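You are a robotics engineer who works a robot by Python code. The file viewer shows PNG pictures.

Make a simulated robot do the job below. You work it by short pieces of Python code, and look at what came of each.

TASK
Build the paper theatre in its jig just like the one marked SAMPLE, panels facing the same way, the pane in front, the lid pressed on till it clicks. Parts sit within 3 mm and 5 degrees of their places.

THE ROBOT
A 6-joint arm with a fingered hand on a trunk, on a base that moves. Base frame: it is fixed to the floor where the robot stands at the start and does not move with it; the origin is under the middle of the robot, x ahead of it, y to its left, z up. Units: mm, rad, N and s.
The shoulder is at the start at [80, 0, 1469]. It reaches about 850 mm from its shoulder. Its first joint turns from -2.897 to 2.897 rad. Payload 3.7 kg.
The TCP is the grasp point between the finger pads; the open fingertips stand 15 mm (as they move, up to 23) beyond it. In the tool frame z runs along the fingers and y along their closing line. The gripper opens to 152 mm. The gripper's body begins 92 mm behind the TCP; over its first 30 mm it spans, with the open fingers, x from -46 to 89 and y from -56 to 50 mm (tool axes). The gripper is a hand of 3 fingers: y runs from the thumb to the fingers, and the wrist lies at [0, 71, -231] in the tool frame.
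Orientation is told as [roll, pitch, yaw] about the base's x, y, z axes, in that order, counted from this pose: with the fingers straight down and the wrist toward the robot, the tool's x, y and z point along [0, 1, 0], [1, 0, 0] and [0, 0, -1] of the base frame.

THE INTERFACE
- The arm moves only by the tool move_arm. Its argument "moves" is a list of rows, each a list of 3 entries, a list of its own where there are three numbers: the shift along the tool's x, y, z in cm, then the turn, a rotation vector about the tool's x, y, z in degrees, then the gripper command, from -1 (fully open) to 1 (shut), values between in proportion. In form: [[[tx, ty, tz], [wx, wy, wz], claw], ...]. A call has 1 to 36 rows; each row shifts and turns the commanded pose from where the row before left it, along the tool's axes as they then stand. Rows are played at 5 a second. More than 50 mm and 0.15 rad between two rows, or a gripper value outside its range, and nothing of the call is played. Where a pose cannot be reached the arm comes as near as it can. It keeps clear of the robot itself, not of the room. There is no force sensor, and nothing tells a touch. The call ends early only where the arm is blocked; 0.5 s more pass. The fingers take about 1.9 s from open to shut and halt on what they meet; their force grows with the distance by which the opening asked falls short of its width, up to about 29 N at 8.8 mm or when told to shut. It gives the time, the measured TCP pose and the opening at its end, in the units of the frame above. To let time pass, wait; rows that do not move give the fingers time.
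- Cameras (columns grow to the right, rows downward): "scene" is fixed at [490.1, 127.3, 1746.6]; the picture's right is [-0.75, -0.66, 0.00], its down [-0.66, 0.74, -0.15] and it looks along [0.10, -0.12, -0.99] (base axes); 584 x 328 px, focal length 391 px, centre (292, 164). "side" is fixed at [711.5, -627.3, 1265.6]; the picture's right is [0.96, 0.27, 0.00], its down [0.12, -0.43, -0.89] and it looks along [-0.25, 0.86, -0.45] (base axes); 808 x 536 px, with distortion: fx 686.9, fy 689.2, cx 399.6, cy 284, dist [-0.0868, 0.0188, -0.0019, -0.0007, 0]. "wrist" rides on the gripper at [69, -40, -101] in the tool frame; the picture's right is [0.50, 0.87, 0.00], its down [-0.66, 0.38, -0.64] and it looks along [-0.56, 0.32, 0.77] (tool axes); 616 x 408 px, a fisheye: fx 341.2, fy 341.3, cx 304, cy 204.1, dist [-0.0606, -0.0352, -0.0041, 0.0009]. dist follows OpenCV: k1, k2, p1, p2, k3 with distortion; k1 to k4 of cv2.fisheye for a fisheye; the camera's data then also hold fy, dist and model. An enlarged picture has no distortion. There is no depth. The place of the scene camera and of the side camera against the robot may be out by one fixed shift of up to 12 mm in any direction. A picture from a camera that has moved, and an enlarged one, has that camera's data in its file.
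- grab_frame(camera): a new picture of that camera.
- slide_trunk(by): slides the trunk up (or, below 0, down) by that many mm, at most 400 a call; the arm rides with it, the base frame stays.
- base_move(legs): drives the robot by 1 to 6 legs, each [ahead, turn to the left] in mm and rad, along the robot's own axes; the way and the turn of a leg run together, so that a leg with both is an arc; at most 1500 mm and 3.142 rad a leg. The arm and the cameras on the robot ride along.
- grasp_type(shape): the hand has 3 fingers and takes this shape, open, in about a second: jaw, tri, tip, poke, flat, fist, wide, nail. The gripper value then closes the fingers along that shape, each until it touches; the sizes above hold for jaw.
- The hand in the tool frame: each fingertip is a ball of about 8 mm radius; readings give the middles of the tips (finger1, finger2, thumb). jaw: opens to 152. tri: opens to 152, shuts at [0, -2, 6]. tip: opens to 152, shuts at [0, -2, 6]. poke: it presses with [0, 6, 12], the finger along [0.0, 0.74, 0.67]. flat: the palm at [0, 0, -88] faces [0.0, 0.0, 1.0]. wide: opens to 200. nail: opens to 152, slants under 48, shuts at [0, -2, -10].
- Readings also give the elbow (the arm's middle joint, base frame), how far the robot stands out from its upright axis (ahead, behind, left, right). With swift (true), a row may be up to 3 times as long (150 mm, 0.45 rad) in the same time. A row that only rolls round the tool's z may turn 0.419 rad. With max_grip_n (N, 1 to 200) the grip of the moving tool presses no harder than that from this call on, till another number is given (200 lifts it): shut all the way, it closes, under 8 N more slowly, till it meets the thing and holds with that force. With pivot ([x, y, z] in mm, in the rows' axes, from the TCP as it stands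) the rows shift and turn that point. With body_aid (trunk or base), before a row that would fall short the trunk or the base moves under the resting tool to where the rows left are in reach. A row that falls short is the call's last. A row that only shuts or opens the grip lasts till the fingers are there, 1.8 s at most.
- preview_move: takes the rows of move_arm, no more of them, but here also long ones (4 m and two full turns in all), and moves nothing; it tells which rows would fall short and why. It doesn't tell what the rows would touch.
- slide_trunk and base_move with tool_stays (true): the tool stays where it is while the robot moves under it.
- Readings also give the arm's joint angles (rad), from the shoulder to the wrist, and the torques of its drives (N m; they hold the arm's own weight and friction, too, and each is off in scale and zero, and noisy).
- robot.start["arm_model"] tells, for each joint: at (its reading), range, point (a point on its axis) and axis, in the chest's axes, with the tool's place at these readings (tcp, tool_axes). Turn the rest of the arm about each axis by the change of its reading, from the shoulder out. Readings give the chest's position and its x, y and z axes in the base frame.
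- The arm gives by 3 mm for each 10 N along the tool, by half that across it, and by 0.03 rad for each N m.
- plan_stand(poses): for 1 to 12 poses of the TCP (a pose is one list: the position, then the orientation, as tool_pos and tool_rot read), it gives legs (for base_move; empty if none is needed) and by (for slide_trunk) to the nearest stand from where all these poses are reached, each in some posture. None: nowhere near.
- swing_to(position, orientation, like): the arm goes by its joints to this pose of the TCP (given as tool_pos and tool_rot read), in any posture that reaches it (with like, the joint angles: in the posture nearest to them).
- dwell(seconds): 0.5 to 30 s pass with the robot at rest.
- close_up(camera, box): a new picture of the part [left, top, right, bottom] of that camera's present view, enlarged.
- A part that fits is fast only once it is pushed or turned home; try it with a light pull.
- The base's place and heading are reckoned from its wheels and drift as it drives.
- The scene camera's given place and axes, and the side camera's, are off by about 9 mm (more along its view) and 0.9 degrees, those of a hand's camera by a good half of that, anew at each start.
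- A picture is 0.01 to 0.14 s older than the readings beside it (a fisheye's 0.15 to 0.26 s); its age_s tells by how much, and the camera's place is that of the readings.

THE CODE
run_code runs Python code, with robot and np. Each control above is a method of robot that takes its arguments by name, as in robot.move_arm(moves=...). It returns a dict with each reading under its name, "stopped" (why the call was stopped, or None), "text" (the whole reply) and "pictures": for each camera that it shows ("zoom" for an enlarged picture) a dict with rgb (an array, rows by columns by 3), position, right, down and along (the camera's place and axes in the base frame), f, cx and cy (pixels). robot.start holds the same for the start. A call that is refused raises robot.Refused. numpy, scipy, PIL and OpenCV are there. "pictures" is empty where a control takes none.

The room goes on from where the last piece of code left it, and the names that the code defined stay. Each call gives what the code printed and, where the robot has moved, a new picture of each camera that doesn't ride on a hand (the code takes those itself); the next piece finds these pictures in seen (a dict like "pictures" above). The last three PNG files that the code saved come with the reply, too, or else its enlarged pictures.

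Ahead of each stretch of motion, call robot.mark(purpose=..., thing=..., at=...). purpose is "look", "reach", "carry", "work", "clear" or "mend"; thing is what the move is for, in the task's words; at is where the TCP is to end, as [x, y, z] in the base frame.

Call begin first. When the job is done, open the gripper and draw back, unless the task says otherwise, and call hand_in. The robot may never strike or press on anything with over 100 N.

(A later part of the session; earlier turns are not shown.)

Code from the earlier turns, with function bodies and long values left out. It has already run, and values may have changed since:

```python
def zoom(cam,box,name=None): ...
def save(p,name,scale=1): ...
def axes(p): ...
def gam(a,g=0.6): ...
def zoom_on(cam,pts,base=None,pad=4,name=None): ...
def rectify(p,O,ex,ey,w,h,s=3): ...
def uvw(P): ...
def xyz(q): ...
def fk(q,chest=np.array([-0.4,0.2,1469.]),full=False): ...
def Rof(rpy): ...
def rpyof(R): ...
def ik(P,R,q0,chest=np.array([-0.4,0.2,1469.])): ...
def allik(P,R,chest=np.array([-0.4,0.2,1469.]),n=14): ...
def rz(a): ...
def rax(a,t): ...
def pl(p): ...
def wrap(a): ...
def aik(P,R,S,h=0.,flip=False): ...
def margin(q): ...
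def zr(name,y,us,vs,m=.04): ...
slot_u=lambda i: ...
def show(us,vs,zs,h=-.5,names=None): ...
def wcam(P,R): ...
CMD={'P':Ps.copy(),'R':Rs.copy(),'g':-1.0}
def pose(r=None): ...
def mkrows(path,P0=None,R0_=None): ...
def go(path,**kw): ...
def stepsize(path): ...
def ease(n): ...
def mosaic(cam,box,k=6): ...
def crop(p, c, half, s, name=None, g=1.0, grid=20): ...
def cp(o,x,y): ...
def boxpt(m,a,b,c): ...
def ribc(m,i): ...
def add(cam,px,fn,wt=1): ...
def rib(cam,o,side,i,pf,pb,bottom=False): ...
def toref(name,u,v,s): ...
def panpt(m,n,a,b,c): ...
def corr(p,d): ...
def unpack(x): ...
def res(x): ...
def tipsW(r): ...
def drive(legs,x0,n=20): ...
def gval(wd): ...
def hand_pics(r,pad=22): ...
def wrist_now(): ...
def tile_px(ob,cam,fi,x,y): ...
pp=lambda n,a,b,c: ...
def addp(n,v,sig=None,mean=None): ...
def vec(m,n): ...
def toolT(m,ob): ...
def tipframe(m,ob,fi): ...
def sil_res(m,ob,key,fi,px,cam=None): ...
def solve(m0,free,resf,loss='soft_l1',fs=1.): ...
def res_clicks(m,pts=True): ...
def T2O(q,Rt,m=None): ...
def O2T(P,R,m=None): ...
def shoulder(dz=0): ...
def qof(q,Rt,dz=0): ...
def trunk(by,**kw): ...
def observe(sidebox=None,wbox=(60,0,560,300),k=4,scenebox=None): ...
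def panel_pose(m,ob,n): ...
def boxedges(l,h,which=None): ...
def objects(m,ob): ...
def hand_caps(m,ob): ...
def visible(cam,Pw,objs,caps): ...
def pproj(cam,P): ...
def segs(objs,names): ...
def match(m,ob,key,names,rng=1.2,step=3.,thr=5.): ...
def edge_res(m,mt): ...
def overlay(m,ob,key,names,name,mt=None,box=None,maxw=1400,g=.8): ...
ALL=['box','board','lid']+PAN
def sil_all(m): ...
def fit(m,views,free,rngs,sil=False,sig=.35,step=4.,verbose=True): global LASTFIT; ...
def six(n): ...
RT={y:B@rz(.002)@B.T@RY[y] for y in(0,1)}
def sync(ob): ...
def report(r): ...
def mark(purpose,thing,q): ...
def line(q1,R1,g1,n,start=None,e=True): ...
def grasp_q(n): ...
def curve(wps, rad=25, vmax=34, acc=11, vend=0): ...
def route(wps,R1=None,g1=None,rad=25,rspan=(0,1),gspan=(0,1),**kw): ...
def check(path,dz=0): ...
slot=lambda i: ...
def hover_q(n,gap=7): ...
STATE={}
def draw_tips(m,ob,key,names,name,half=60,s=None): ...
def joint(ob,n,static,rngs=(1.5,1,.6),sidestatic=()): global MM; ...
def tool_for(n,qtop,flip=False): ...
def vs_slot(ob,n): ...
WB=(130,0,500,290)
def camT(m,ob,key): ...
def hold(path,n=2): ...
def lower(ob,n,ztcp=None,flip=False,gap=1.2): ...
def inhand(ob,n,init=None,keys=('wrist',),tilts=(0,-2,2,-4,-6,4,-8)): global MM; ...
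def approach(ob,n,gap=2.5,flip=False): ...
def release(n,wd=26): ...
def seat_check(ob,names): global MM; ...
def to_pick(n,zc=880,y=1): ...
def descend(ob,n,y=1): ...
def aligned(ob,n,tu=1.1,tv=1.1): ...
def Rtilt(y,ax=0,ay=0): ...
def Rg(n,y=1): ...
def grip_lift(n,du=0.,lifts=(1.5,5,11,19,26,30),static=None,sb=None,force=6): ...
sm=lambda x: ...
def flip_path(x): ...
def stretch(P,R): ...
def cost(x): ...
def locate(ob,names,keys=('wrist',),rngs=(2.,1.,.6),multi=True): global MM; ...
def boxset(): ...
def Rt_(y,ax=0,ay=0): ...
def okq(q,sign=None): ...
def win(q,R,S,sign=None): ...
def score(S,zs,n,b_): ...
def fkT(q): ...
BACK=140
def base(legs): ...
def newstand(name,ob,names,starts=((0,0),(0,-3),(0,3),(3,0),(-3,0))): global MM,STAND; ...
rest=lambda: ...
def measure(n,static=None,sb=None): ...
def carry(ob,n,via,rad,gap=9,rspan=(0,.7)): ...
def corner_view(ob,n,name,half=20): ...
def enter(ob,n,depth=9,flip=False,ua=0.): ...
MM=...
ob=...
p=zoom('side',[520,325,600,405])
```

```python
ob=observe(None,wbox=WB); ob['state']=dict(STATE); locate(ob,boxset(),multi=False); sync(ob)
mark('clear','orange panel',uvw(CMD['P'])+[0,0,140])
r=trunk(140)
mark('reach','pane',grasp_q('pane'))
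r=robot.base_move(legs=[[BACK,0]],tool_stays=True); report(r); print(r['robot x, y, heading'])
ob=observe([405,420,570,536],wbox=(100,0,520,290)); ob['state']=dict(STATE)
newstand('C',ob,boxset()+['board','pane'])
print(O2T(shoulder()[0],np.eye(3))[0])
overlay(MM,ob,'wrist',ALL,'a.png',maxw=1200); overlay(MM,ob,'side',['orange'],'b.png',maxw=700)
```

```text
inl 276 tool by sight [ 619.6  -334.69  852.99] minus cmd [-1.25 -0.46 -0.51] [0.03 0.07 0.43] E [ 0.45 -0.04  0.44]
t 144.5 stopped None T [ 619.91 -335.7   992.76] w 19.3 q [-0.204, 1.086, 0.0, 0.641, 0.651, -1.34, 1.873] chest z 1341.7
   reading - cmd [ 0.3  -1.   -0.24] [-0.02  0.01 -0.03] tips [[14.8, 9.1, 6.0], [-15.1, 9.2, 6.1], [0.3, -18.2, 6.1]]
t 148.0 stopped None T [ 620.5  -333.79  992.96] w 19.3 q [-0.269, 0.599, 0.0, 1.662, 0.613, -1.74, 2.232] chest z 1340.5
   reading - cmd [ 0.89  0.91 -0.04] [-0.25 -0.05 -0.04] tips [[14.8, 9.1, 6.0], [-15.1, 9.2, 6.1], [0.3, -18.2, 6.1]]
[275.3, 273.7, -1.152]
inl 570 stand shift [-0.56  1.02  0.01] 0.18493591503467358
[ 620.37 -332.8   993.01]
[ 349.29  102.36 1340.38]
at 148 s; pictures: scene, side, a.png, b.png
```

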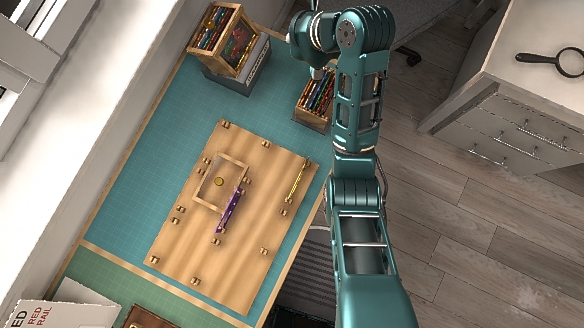

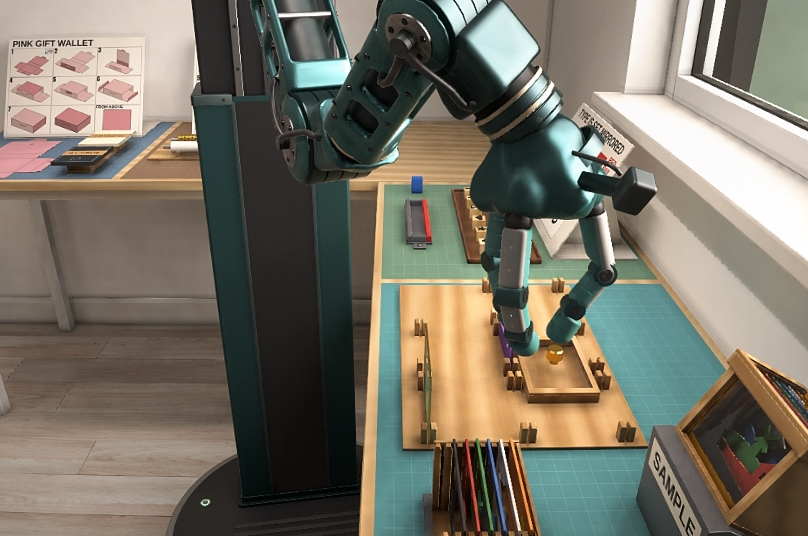

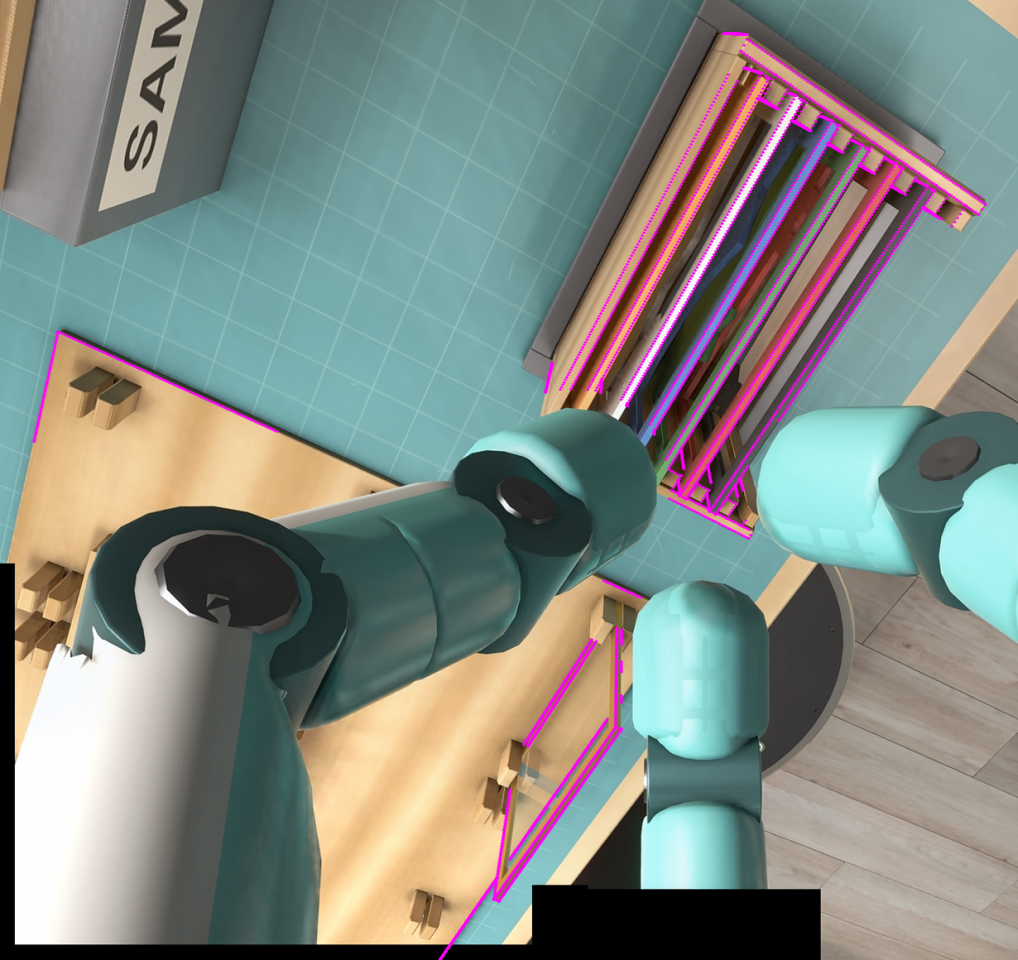

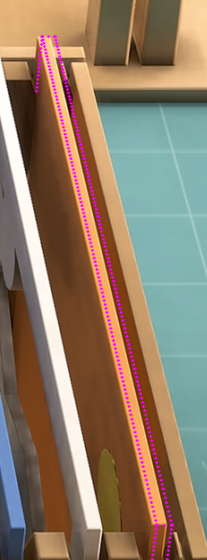

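```python
_objects=objects
def objects(m,ob):
    o=_objects(m,ob)
    if 'pane' in o:
        t=m['t_pane']/2;w_=m['PW']/2; o['pane'][3].append(((-t,-w_,-m['PH']),(t,w_,-m['PH']+6)))
    return o
MM['bar_pane']=6.
n='pane'; g=grasp_q(n)
path=route([g+[8,-25,60],g+[0,0,27]],R1=Rg(n),g1=gval(26),rad=25,rspan=(0,.8),gspan=(0,.5)); c=check(path); print(c); assert c[0]>.02
r=go(hold(path))
ob=observe([405,420,570,536],wbox=(130,0,500,290),scenebox=[285,55,355,135]); ob['state']=dict(STATE); locate(ob,rest())
ins=[n_ for n_,s_ in STATE.items() if s_[0]=='slot']; b0={k:MM[k] for k in('bu','bv','byaw')}
MM=fit(MM,[(ob,'side',['box']+ins),(ob,'scene',['box']+ins)],['bu','bv','byaw']+sum([six('S'+n_) for n_ in ins],[]),[1.2,.7],step=3.,verbose=False)
print({k:round(MM[k]-b0[k],4) for k in b0}); print({n_:vec(MM,'S'+n_)[:3] for n_ in ins})
ob,e=descend(ob,'pane')
assert abs(e[0])<1.8 and -2.5<e[2]<1.5
ob=grip_lift('pane',sb=[395,290,470,450])
overlay(MM,ob,'wrist',['pane'],'a.png',maxw=900); overlay(MM,ob,'side',['pane'],'b.png',maxw=900)
```

```text
(0.205, (11, np.float64(30.937402813369875), np.float64(0.021109097561137727)))
t 150.7 stopped None T [ 546.06 -119.46  859.28] w 25.5 q [-0.346, -0.08, 0.0, 2.142, 0.599, -1.649, 2.257] chest z 1340.5
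   reading - cmd [-2.05 -0.22 -0.72] [-0.15 -0.2   0.19] tips [[19.2, 10.1, 6.3], [-17.6, 9.5, 6.0], [0.1, -22.5, 5.9]]
inl 110 tool by sight [ 547.74 -119.07  858.94] minus cmd [-0.37  0.17 -1.06] [-0.13 -0.23  0.1 ] E [ 1.68  0.39 -0.34]
{'bu': np.float64(-0.1121), 'bv': np.float64(-0.026), 'byaw': np.float64(0.001)}
{'black': array([-0.32, -0.16, -0.29]), 'white': array([ 0.3 , -0.22, -0.43]), 'green': array([-0.04,  0.58, -0.38]), 'red': array([ 0.21, -0.33, -0.33]), 'blue': array([-0.52, -0.09, -0.44]), 'orange': array([-0.52,  0.52, -0.41])}
t 152.0 stopped None T [ 547.33 -121.32  832.18] w 25.5 q [-0.354, -0.096, 0.0, 2.054, 0.585, -1.569, 2.21] chest z 1340.5
   reading - cmd [-0.78 -2.08 -0.82] [-0.04  0.37  0.13] tips [[19.2, 10.1, 6.3], [-17.6, 9.5, 6.0], [0.1, -22.5, 5.9]]
inl 118 tool by sight [ 548.63 -119.06  832.29] minus cmd [ 0.52  0.18 -0.71] [0.07 0.4  0.14] E [1.3  2.26 0.11]
grasp error [ 0.52  0.18 -0.71]
t 153.5 stopped None T [ 547.31 -121.41  832.28] w 1.8 q [-0.354, -0.096, 0.0, 2.056, 0.585, -1.569, 2.21] chest z 1340.5
   reading - cmd [-0.81 -2.18 -0.72] [-0.04  0.37  0.13] tips [[6.6, 4.2, 6.9], [-7.8, 4.1, 5.7], [-0.2, -11.8, 6.3]]
t 155.3 stopped None T [ 545.43 -121.57  862.38] w 1.6 q [-0.349, -0.072, 0.0, 2.149, 0.59, -1.67, 2.272] chest z 1340.5
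   reading - cmd [-2.69 -2.33 -0.62] [-0.04  0.37  0.13] tips [[7.3, 4.7, 5.4], [-6.0, 2.6, 7.0], [-0.5, -10.9, 6.5]]
inl 22 tool by sight [ 546.09 -122.05  862.02] minus cmd [-2.03 -2.81 -0.98] [-0.09  0.33  0.07] E [ 0.66 -0.48 -0.36]
inliers 109 in hand [ 0.46 -4.1  -2.54] [-0.79  1.93  1.08]
  view 50 wrist {'lid': (10, 0.25), 'pane': (101, 0.07), 'board': (16, 0.03)}
  view 50 side {'pane': (74, 0.12)}
tool [ 546.28 -122.11  862.31] minus cmd [-1.83 -2.87 -0.69] [-0.1   0.34  0.06]
in hand [ 0.5  -4.65 -3.78] [-0.97  2.    0.98]
at 155 s; pictures: scene, side, a.png, b.png
```

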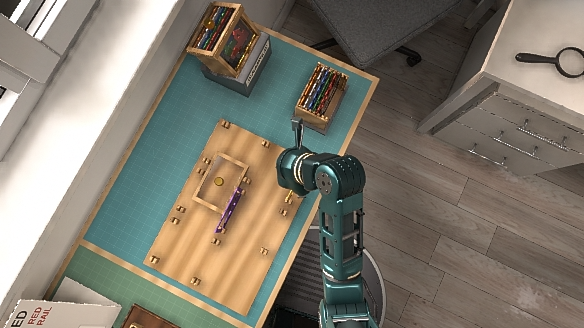

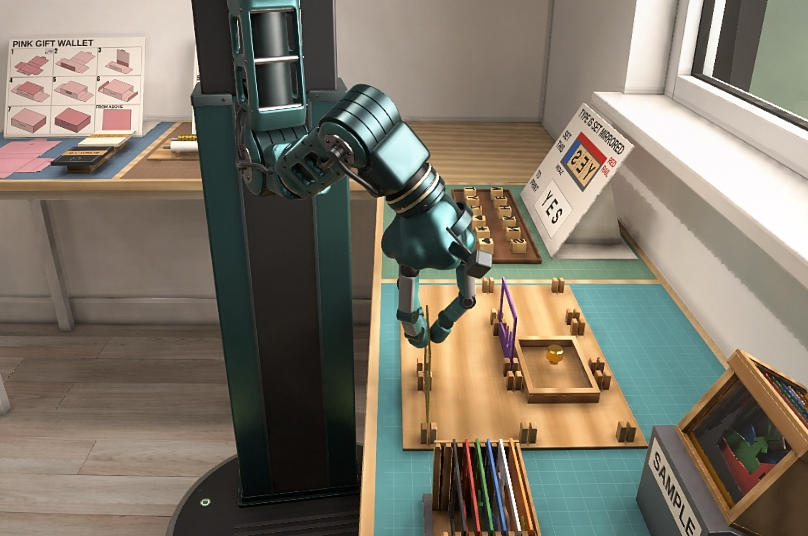

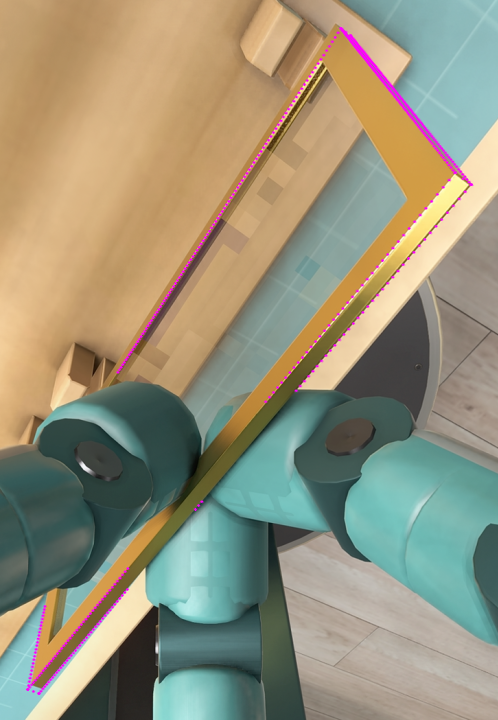

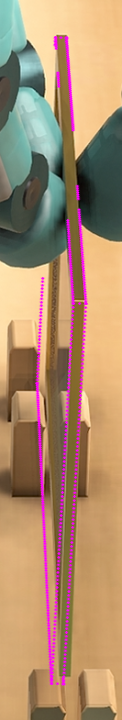

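```python
def objects(m,ob):
    o=_objects(m,ob)
    if 'pane' in o:
        t=m['t_pane']/2;w_=m['PW']/2;b=m['bar_pane']; o['pane'][3].append(((-t,-w_,-m['PH']),(t,w_,-m['PH']+b)))
        o['pane'][2].extend([e for e in boxedges((-t,-w_+b,-m['PH']+b),(t,w_-b,-b)) if e[0][0]==e[1][0]])
    return o
def inhand(ob,n,init=None,keys=('wrist',),tilts=(0,-1,1,-2,2,-3.5)):
    global MM
    tag='H%d_'%ob['id']; STATE[n]=('hand',tag); ob['state']=dict(STATE); best=None
    h0=np.array([0,-4.,-2.5,0,0,0]) if init is None else np.array(init)
    for tl_ in tilts:
        h=h0.copy(); h[3]+=np.radians(tl_)
        for j in range(6): addp(tag+str(j),h[j],4 if j<3 else .08,h0[j])
        m=fit(MM,[(ob,k,[n]) for k in keys if k in ob],six(tag),(2,1.2,.7),step=3.,verbose=False)
        sc=sum(int((np.abs(edge_res(m,match(m,ob,k,[n],.7,3.)))<.25).sum()) for k in ('wrist','side') if k in ob)
        if best is None or sc>best[0]: best=(sc,m)
    MM=best[1]; h=vec(MM,tag); print('inliers',best[0],'in hand',h[:3],np.degrees(h[3:])); return h
inhand(ob,'pane',init=[.46,-4.1,-2.54,0,.034,.018]); joint(ob,'pane',rest())
overlay(MM,ob,'wrist',['pane'],'a.png',maxw=1100); overlay(MM,ob,'side',['pane'],'b.png',maxw=1100)
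```

```text
inliers 261 in hand [ 0.51 -4.09 -2.59] [0.19 2.08 1.02]
  view 50 wrist {'lid': (7, 0.4), 'pane': (190, 0.06), 'board': (15, 0.03)}
  view 50 side {'pane': (191, 0.1)}
tool [ 546.51 -121.7   862.79] minus cmd [-1.61 -2.47 -0.21] [-0.06  0.34  0.06]
in hand [ 0.56 -4.36 -3.26] [0.13 2.07 1.02]
at 155 s; pictures: a.png, b.png
```

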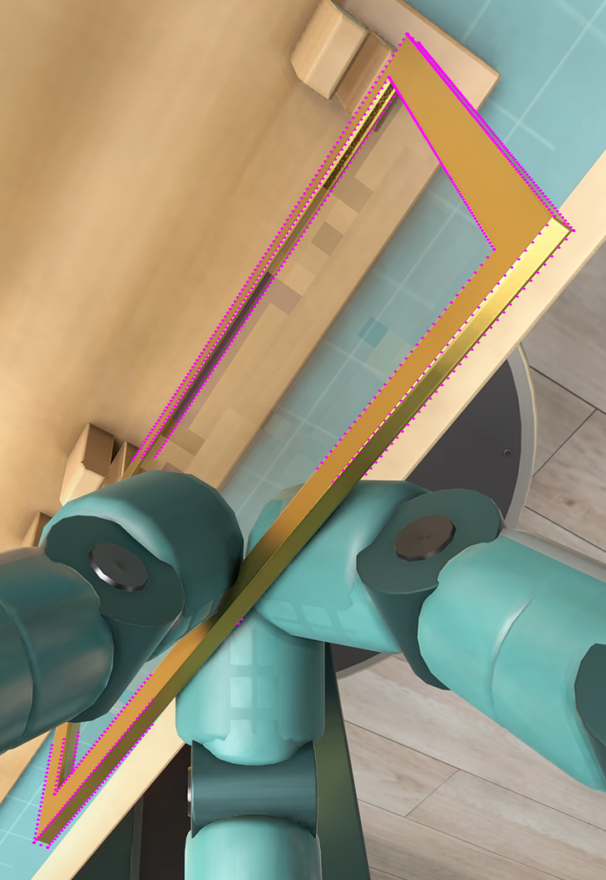

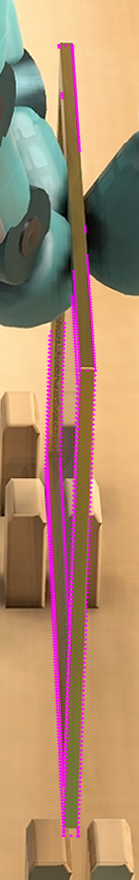

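```python
ob=carry(ob,'pane',[[548,-140,941]],[45,12],rspan=(0,.6))
o2=corner_view(ob,'pane','c.png')
overlay(MM,ob,'wrist',['pane']+boxset(),'a.png',maxw=900); overlay(MM,ob,'side',['pane','box'],'b.png',maxw=1000)
```

```text
(0.064, (13, np.float64(27.588175155729285), np.float64(0.006795000286821639)))
t 158.4 stopped None T [ 555.01 -332.2   926.69] w 1.6 q [-0.126, 0.569, 0.0, 1.463, 0.691, -1.773, 2.1] chest z 1340.5
   reading - cmd [0.64 1.67 1.56] [-0.04 -0.14 -0.29] tips [[7.3, 4.7, 5.4], [-6.0, 2.6, 7.0], [-0.5, -10.9, 6.5]]
inl 630 tool by sight [ 555.32 -331.39  925.79] minus cmd [0.95 2.49 0.66] [ 0.04 -0.1  -0.35] E [ 0.31  0.82 -0.9 ]
inliers 306 in hand [ 0.68 -4.14 -2.53] [0.32 2.05 1.27]
  view 51 wrist {'green': (91, 0.05), 'box': (323, 0.07), 'black': (65, 0.15), 'white': (74, 0.06), 'blue': (73, 0.05), 'pane': (190, 0.07), 'orange': (59, 0.03), 'red': (74, 0.08)}
  view 51 side {'pane': (187, 0.04)}
tool [ 555.38 -331.4   925.8 ] minus cmd [1.01 2.47 0.67] [ 0.05 -0.07 -0.35]
in hand [ 0.69 -4.29 -2.87] [0.3  2.08 1.23]
corners vs slot (a,b,c): bottom [  0.75 -55.58   9.23] [ 1.89 60.36  9.33] top [  0.37 -55.65  99.52] [ 1.51 60.29 99.61]
at 158 s; pictures: scene, side, c.png, a.png, b.png
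```

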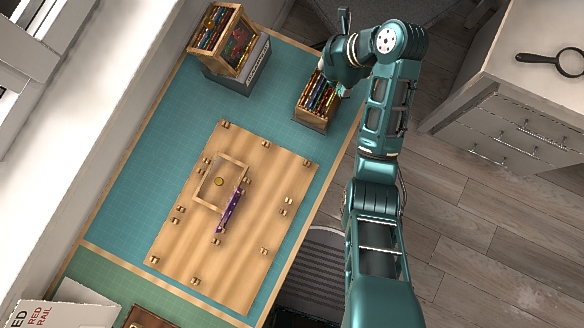

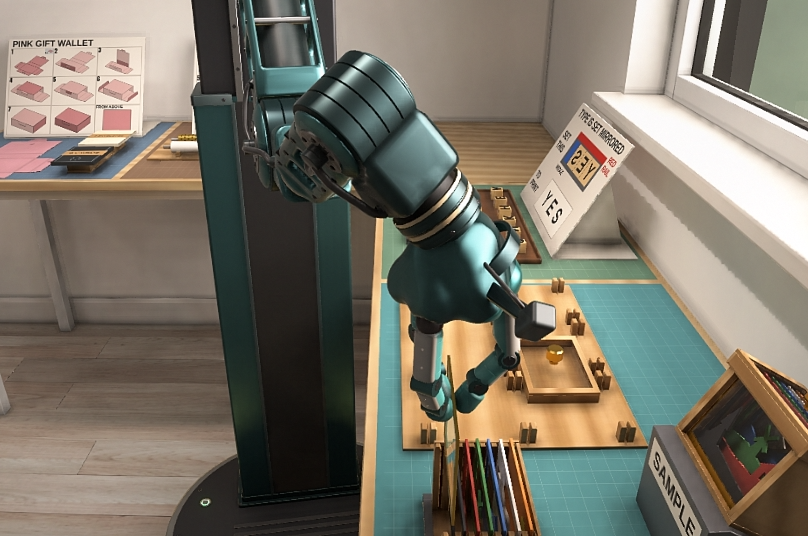

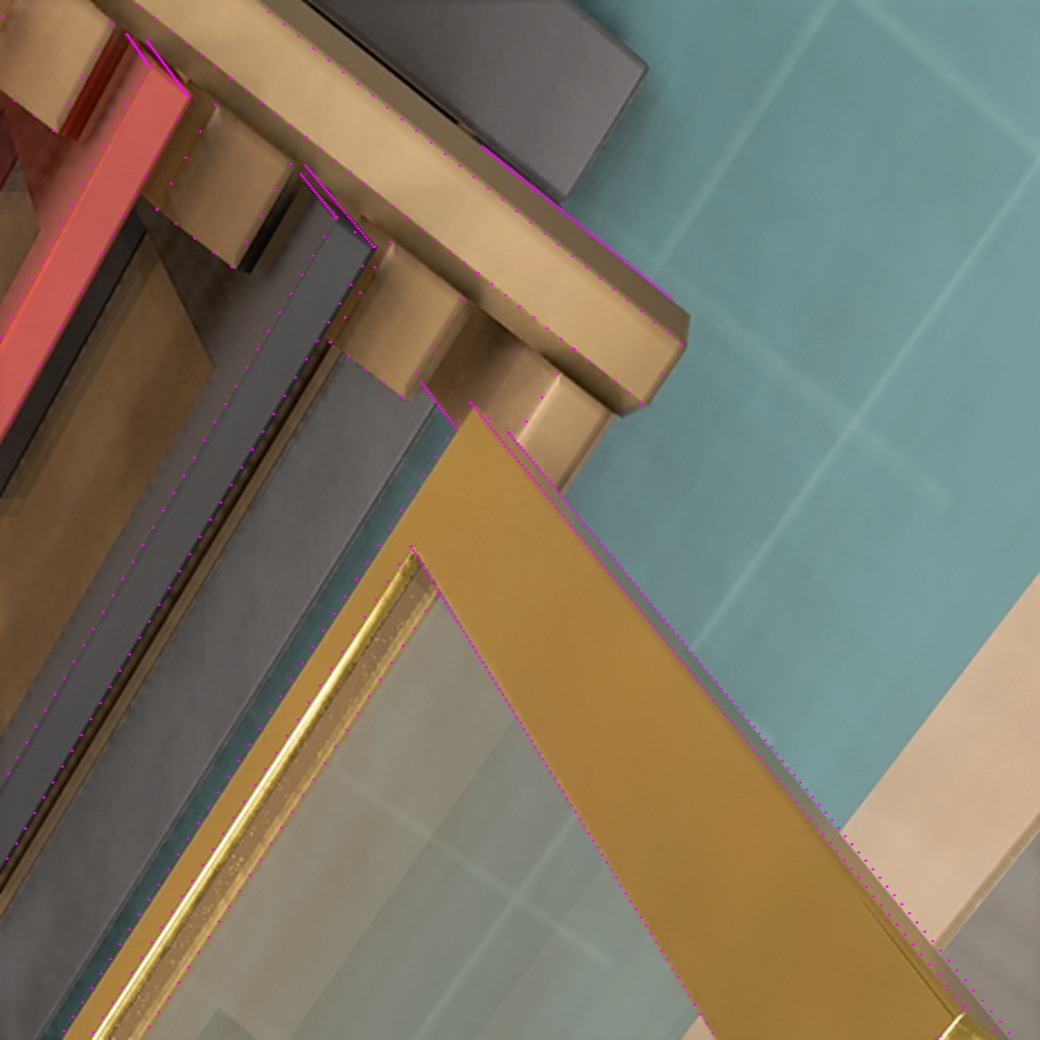

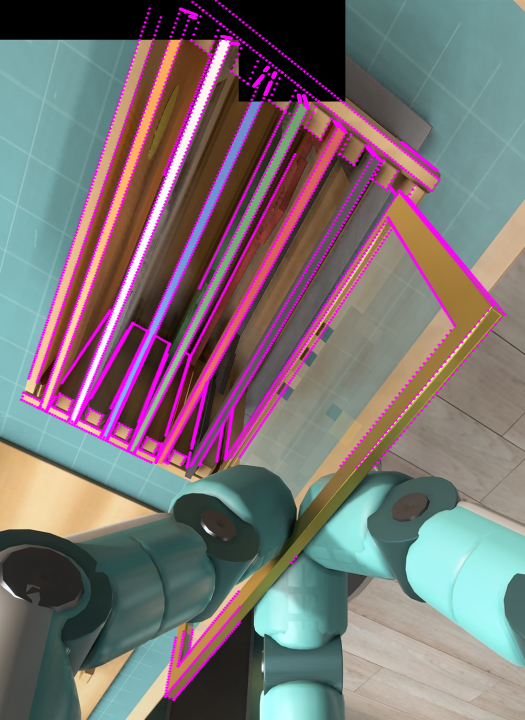

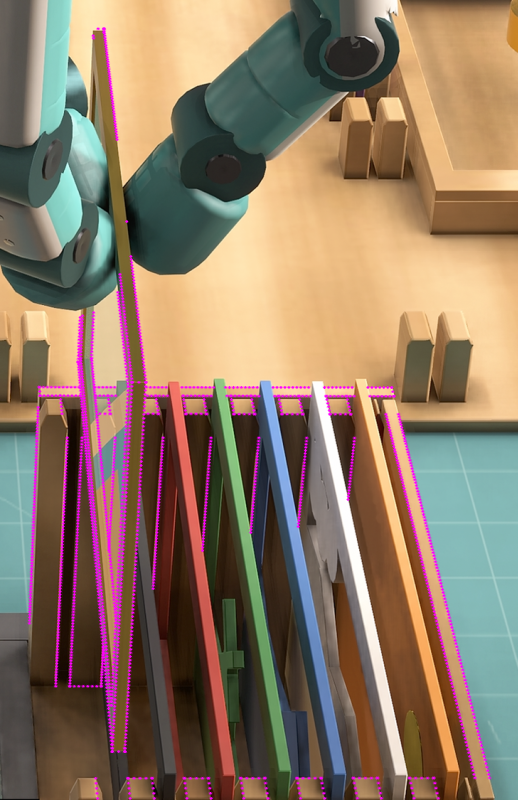

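```python
ob=approach(ob,'pane',gap=3)
if aligned(ob,'pane',1.3,1.3):
    r=enter(ob,'pane',depth=9); ob=measure('pane')
o2=corner_view(ob,'pane','a.png'); overlay(MM,ob,'side',['pane','box'],'b.png',maxw=900)
```

```text
t 159.3 stopped None T [ 554.35 -334.82  920.29] w 1.6 q [-0.122, 0.569, 0.0, 1.435, 0.691, -1.759, 2.073] chest z 1340.5
   reading - cmd [-0.08 -1.05  0.75] [-0.16 -0.25 -0.04] tips [[7.3, 4.7, 5.4], [-6.0, 2.6, 7.0], [-0.5, -10.9, 6.5]]
inl 614 tool by sight [ 554.77 -333.26  919.06] minus cmd [ 0.34  0.5  -0.48] [-0.03 -0.22 -0.06] E [ 0.42  1.56 -1.23]
inliers 341 in hand [ 0.62 -4.14 -2.56] [0.32 2.11 1.27]
  view 52 wrist {'green': (90, 0.06), 'box': (319, 0.07), 'black': (61, 0.12), 'white': (76, 0.07), 'blue': (74, 0.04), 'pane': (190, 0.06), 'orange': (59, 0.05), 'red': (69, 0.08)}
  view 52 side {'pane': (181, 0.02)}
tool [ 554.77 -333.26  919.05] minus cmd [ 0.35  0.51 -0.49] [-0.03 -0.22 -0.06]
in hand [ 0.65 -4.27 -2.88] [0.31 2.11 1.25]
corners vs slot (a,b,c): bottom [  0.59 -57.53   2.61] [ 0.77 58.42  2.48] top [  0.22 -57.43  92.89] [ 0.4  58.52 92.76]
corners vs slot (a,b,c): bottom [  0.59 -57.53   2.61] [ 0.77 58.42  2.48] top [  0.22 -57.43  92.89] [ 0.4  58.52 92.76]
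t 160.8 stopped None T [ 553.35 -334.26  908.59] w 1.6 q [-0.12, 0.569, 0.0, 1.395, 0.689, -1.742, 2.046] chest z 1340.5
   reading - cmd [-1.1  -0.45  1.06] [ 0.26 -0.02  0.45] tips [[7.3, 4.7, 5.4], [-6.0, 2.6, 7.0], [-0.5, -10.9, 6.5]]
inl 597 tool by sight [ 553.9  -333.7   908.57] minus cmd [-0.55  0.11  1.04] [ 0.35 -0.06  0.42] E [ 0.55  0.56 -0.02]
inliers 322 in hand [ 0.61 -4.09 -2.53] [0.54 2.16 1.38]
  view 53 wrist {'green': (83, 0.05), 'box': (308, 0.07), 'black': (54, 0.17), 'white': (74, 0.04), 'blue': (69, 0.05), 'pane': (191, 0.06), 'orange': (58, 0.11), 'red': (65, 0.08)}
  view 53 side {'pane': (164, 0.02)}
tool [ 553.92 -333.71  908.57] minus cmd [-0.53  0.1   1.04] [ 0.36 -0.05  0.42]
in hand [ 0.65 -4.23 -2.78] [0.48 2.18 1.33]
corners vs slot (a,b,c): bottom [  0.12 -57.38  -8.35] [-0.56 58.56 -7.75] top [ -0.22 -57.85  81.94] [-0.89 58.09 82.53]
at 161 s; pictures: scene, side, a.png, b.png
```

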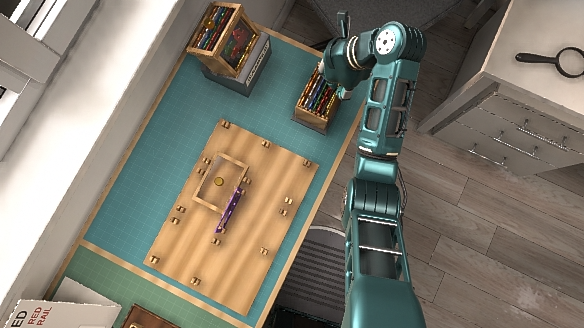

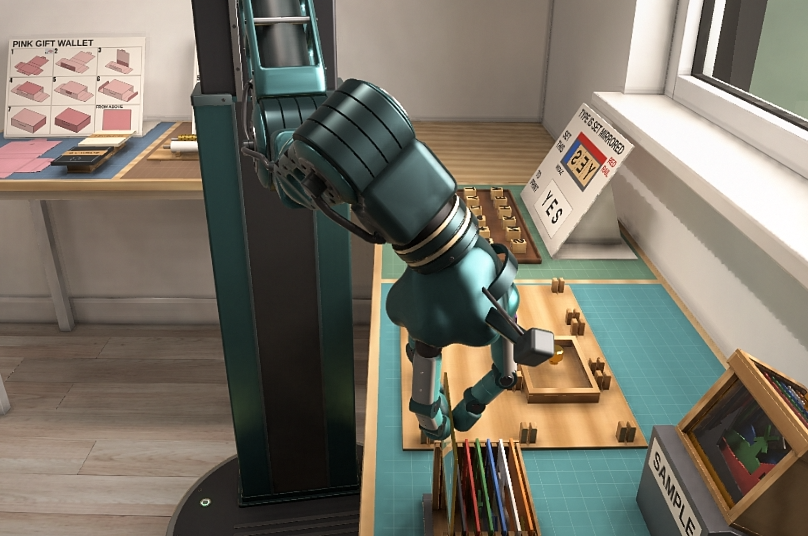

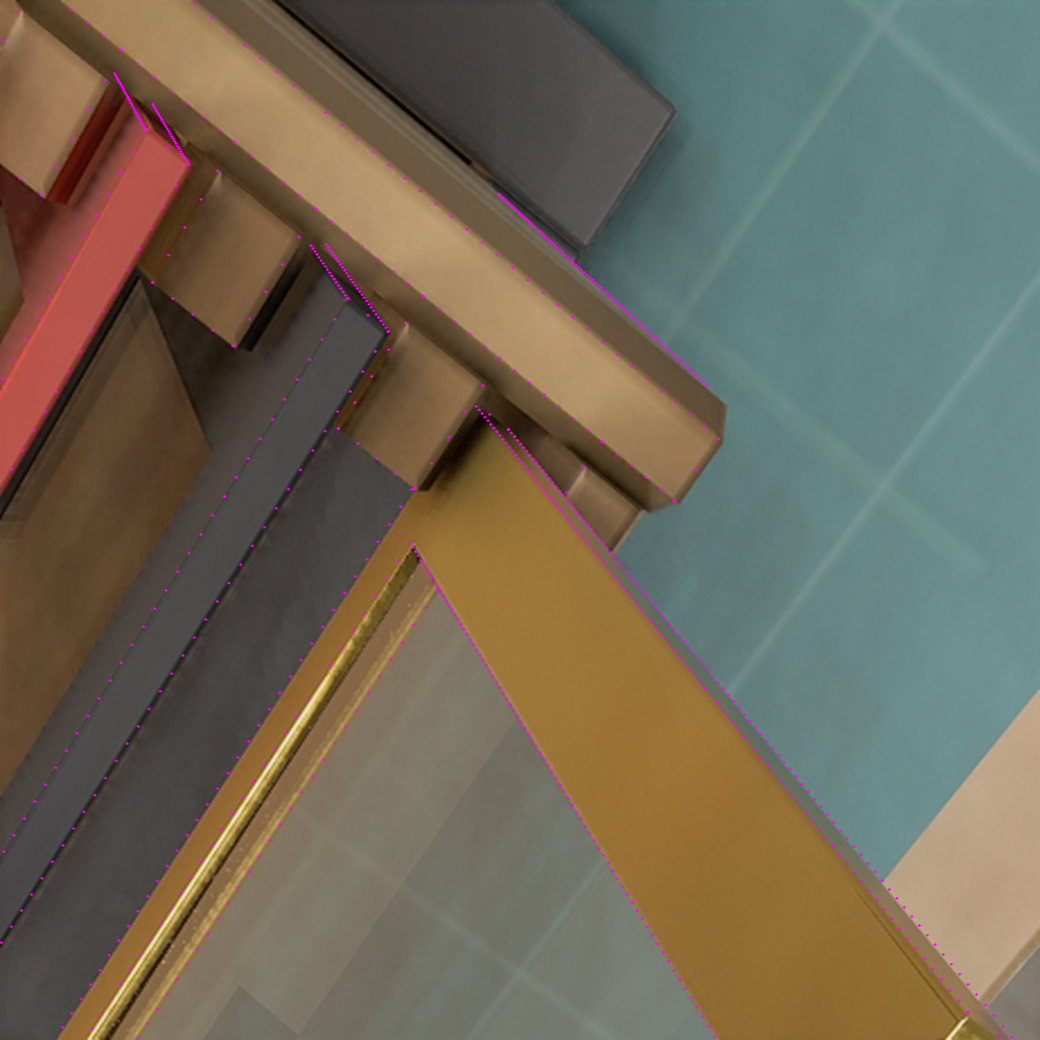

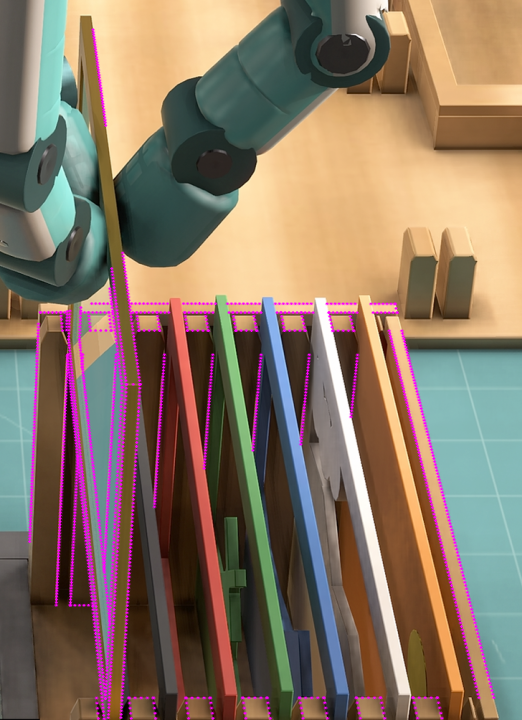

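```python
lower(ob,'pane',ztcp=850.5)
release('pane',wd=20)
ob=observe([405,420,570,536],wbox=WB); ob['state']=dict(STATE); locate(ob,boxset(),multi=False)
pl_=mosaic('side',[505,325,615,410]); save(pl_,'a.png',1.6)
ps_=mosaic('scene',[185,145,255,220]); save(ps_,'b.png',2.2)
overlay(MM,ob,'wrist',['pane'],'c.png',maxw=900)
print(pl_['rgb'].shape,ps_['rgb'].shape)
```

```text
t 162.4 stopped None T [ 553.51 -335.11  848.39] w 1.5 q [-0.126, 0.529, 0.0, 1.236, 0.668, -1.574, 1.925] chest z 1340.5
   reading - cmd [-0.96 -1.28 -2.11] [-0.38  0.02 -0.03] tips [[7.3, 4.7, 5.4], [-6.0, 2.6, 7.0], [-0.5, -10.9, 6.5]]
t 163.9 stopped None T [ 552.69 -334.28  851.99] w 25.7 q [-0.124, 0.529, 0.0, 1.243, 0.668, -1.578, 1.927] chest z 1340.4
   reading - cmd [-1.78 -0.46  1.49] [-0.44 -0.04 -0.15] tips [[15.7, 8.9, 6.7], [-16.4, 8.6, 5.9], [-0.6, -20.6, 4.3]]
inl 154 tool by sight [ 552.42 -333.9   849.97] minus cmd [-2.05 -0.08 -0.53] [-0.43  0.03 -0.05] E [-0.27  0.38 -2.02]
(538, 807, 3) (448, 588, 3)
at 164 s; pictures: scene, side, a.png, b.png, c.png
```

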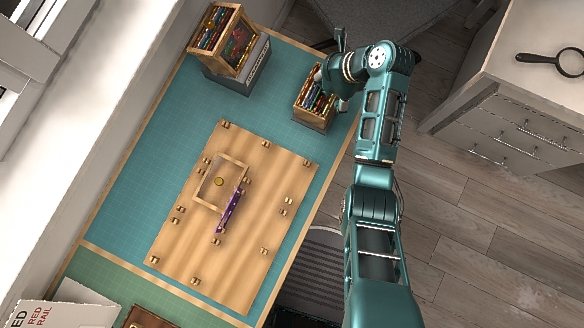

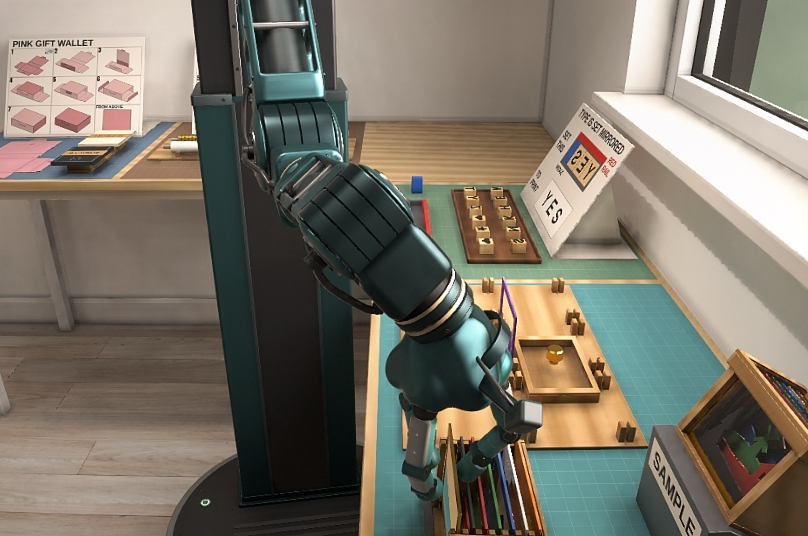

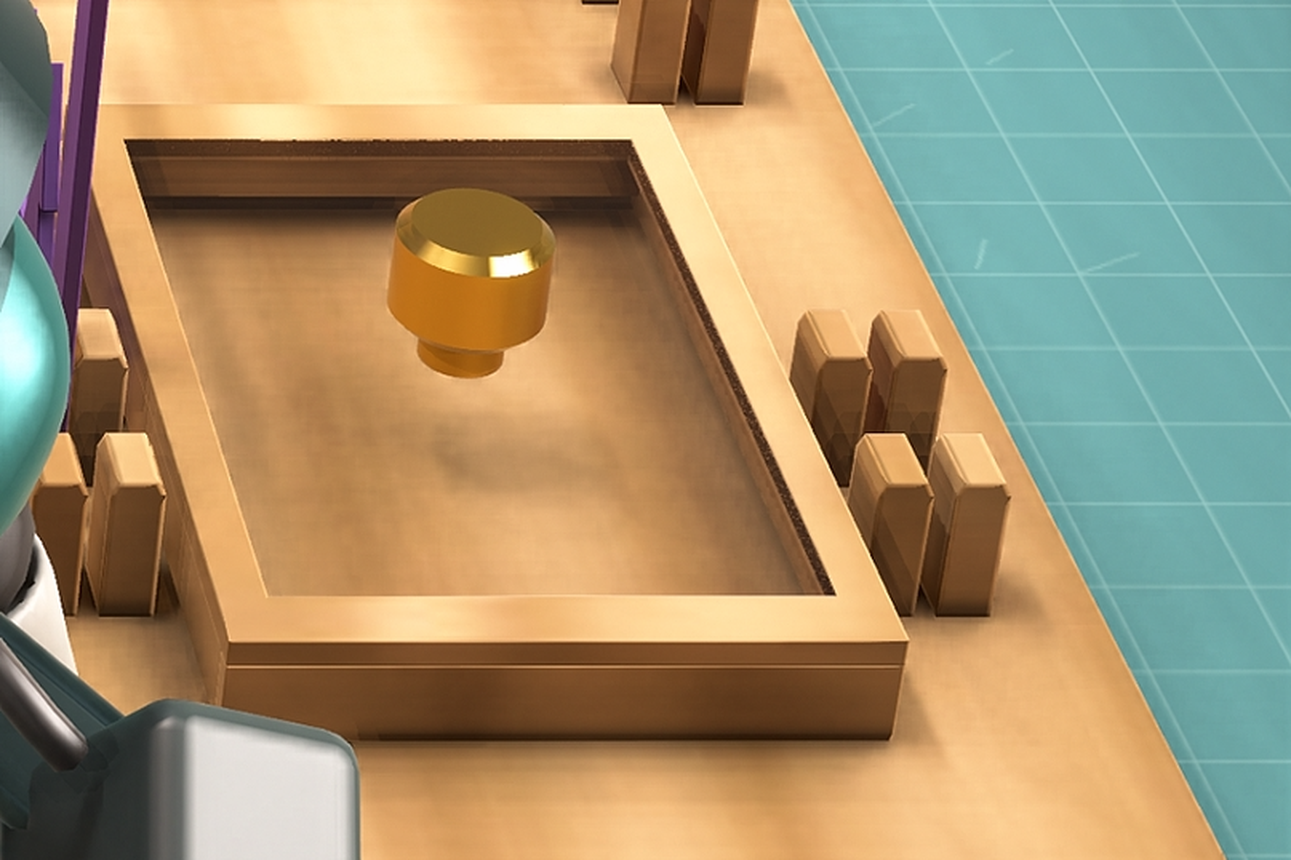

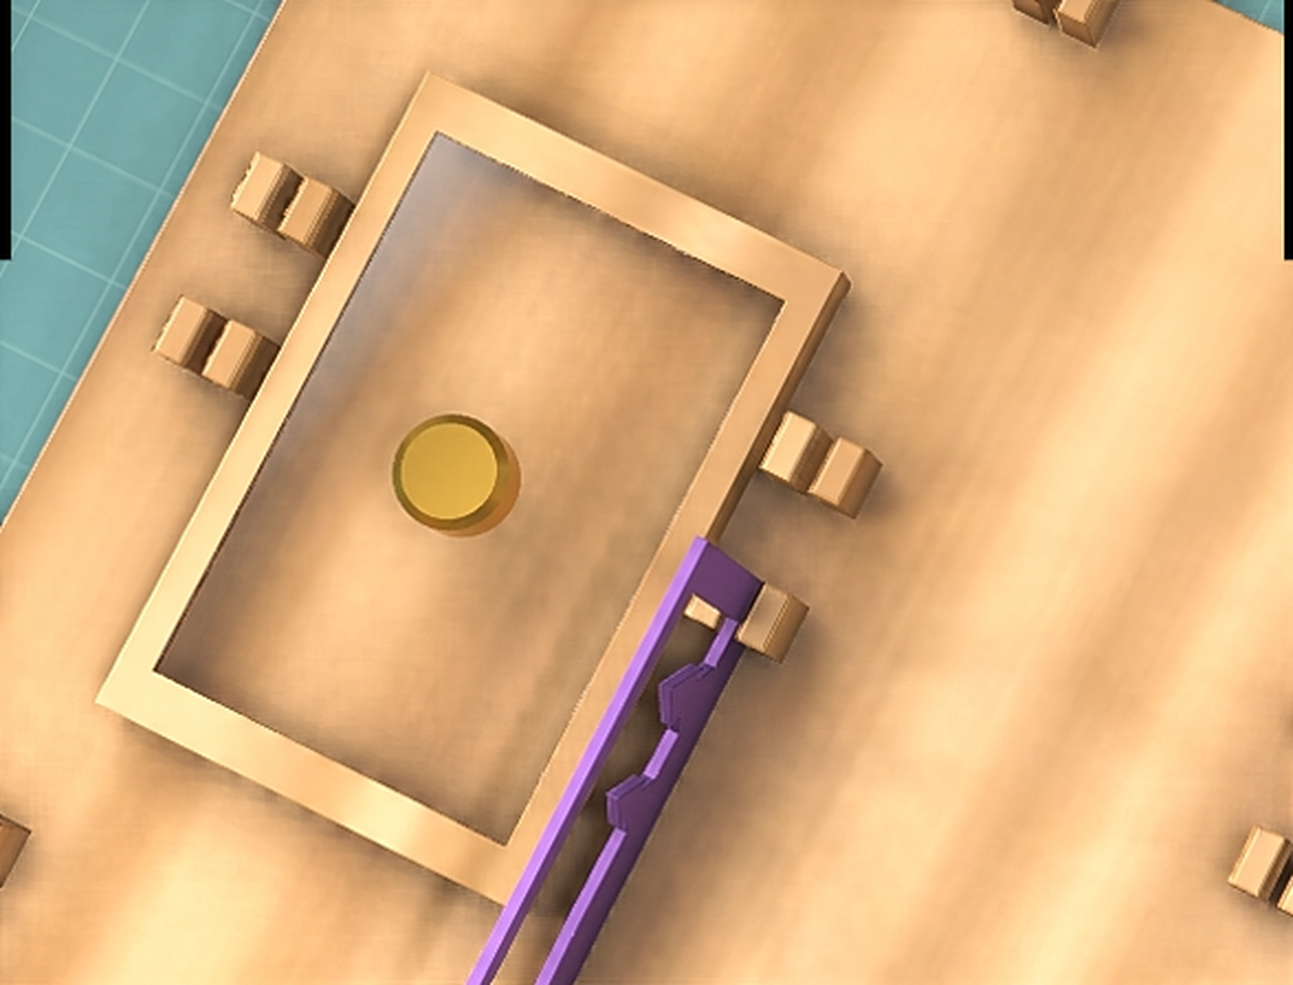

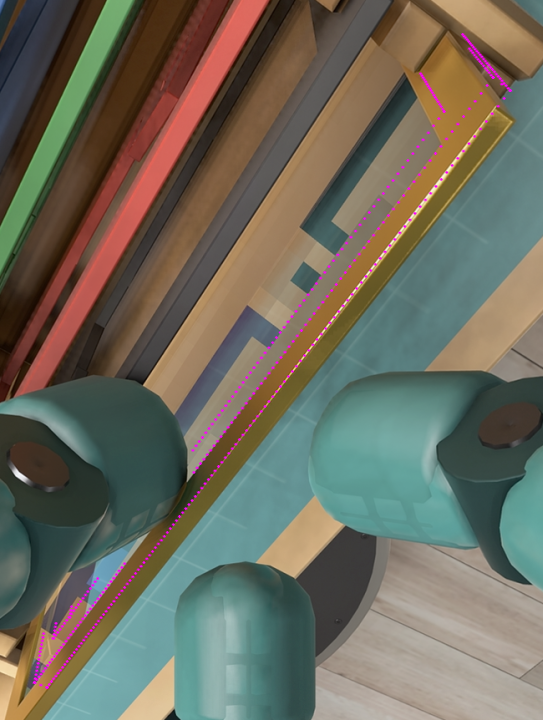

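```python
save(ob['side'],'a.png',1.3); save(ob['wrist'],'b.png',.8)
ob['scene']=mosaic('scene',[280,50,360,140]); save(ob['scene'],'c.png',2)
```

```text
at 164 s; pictures: a.png, b.png, c.png
```

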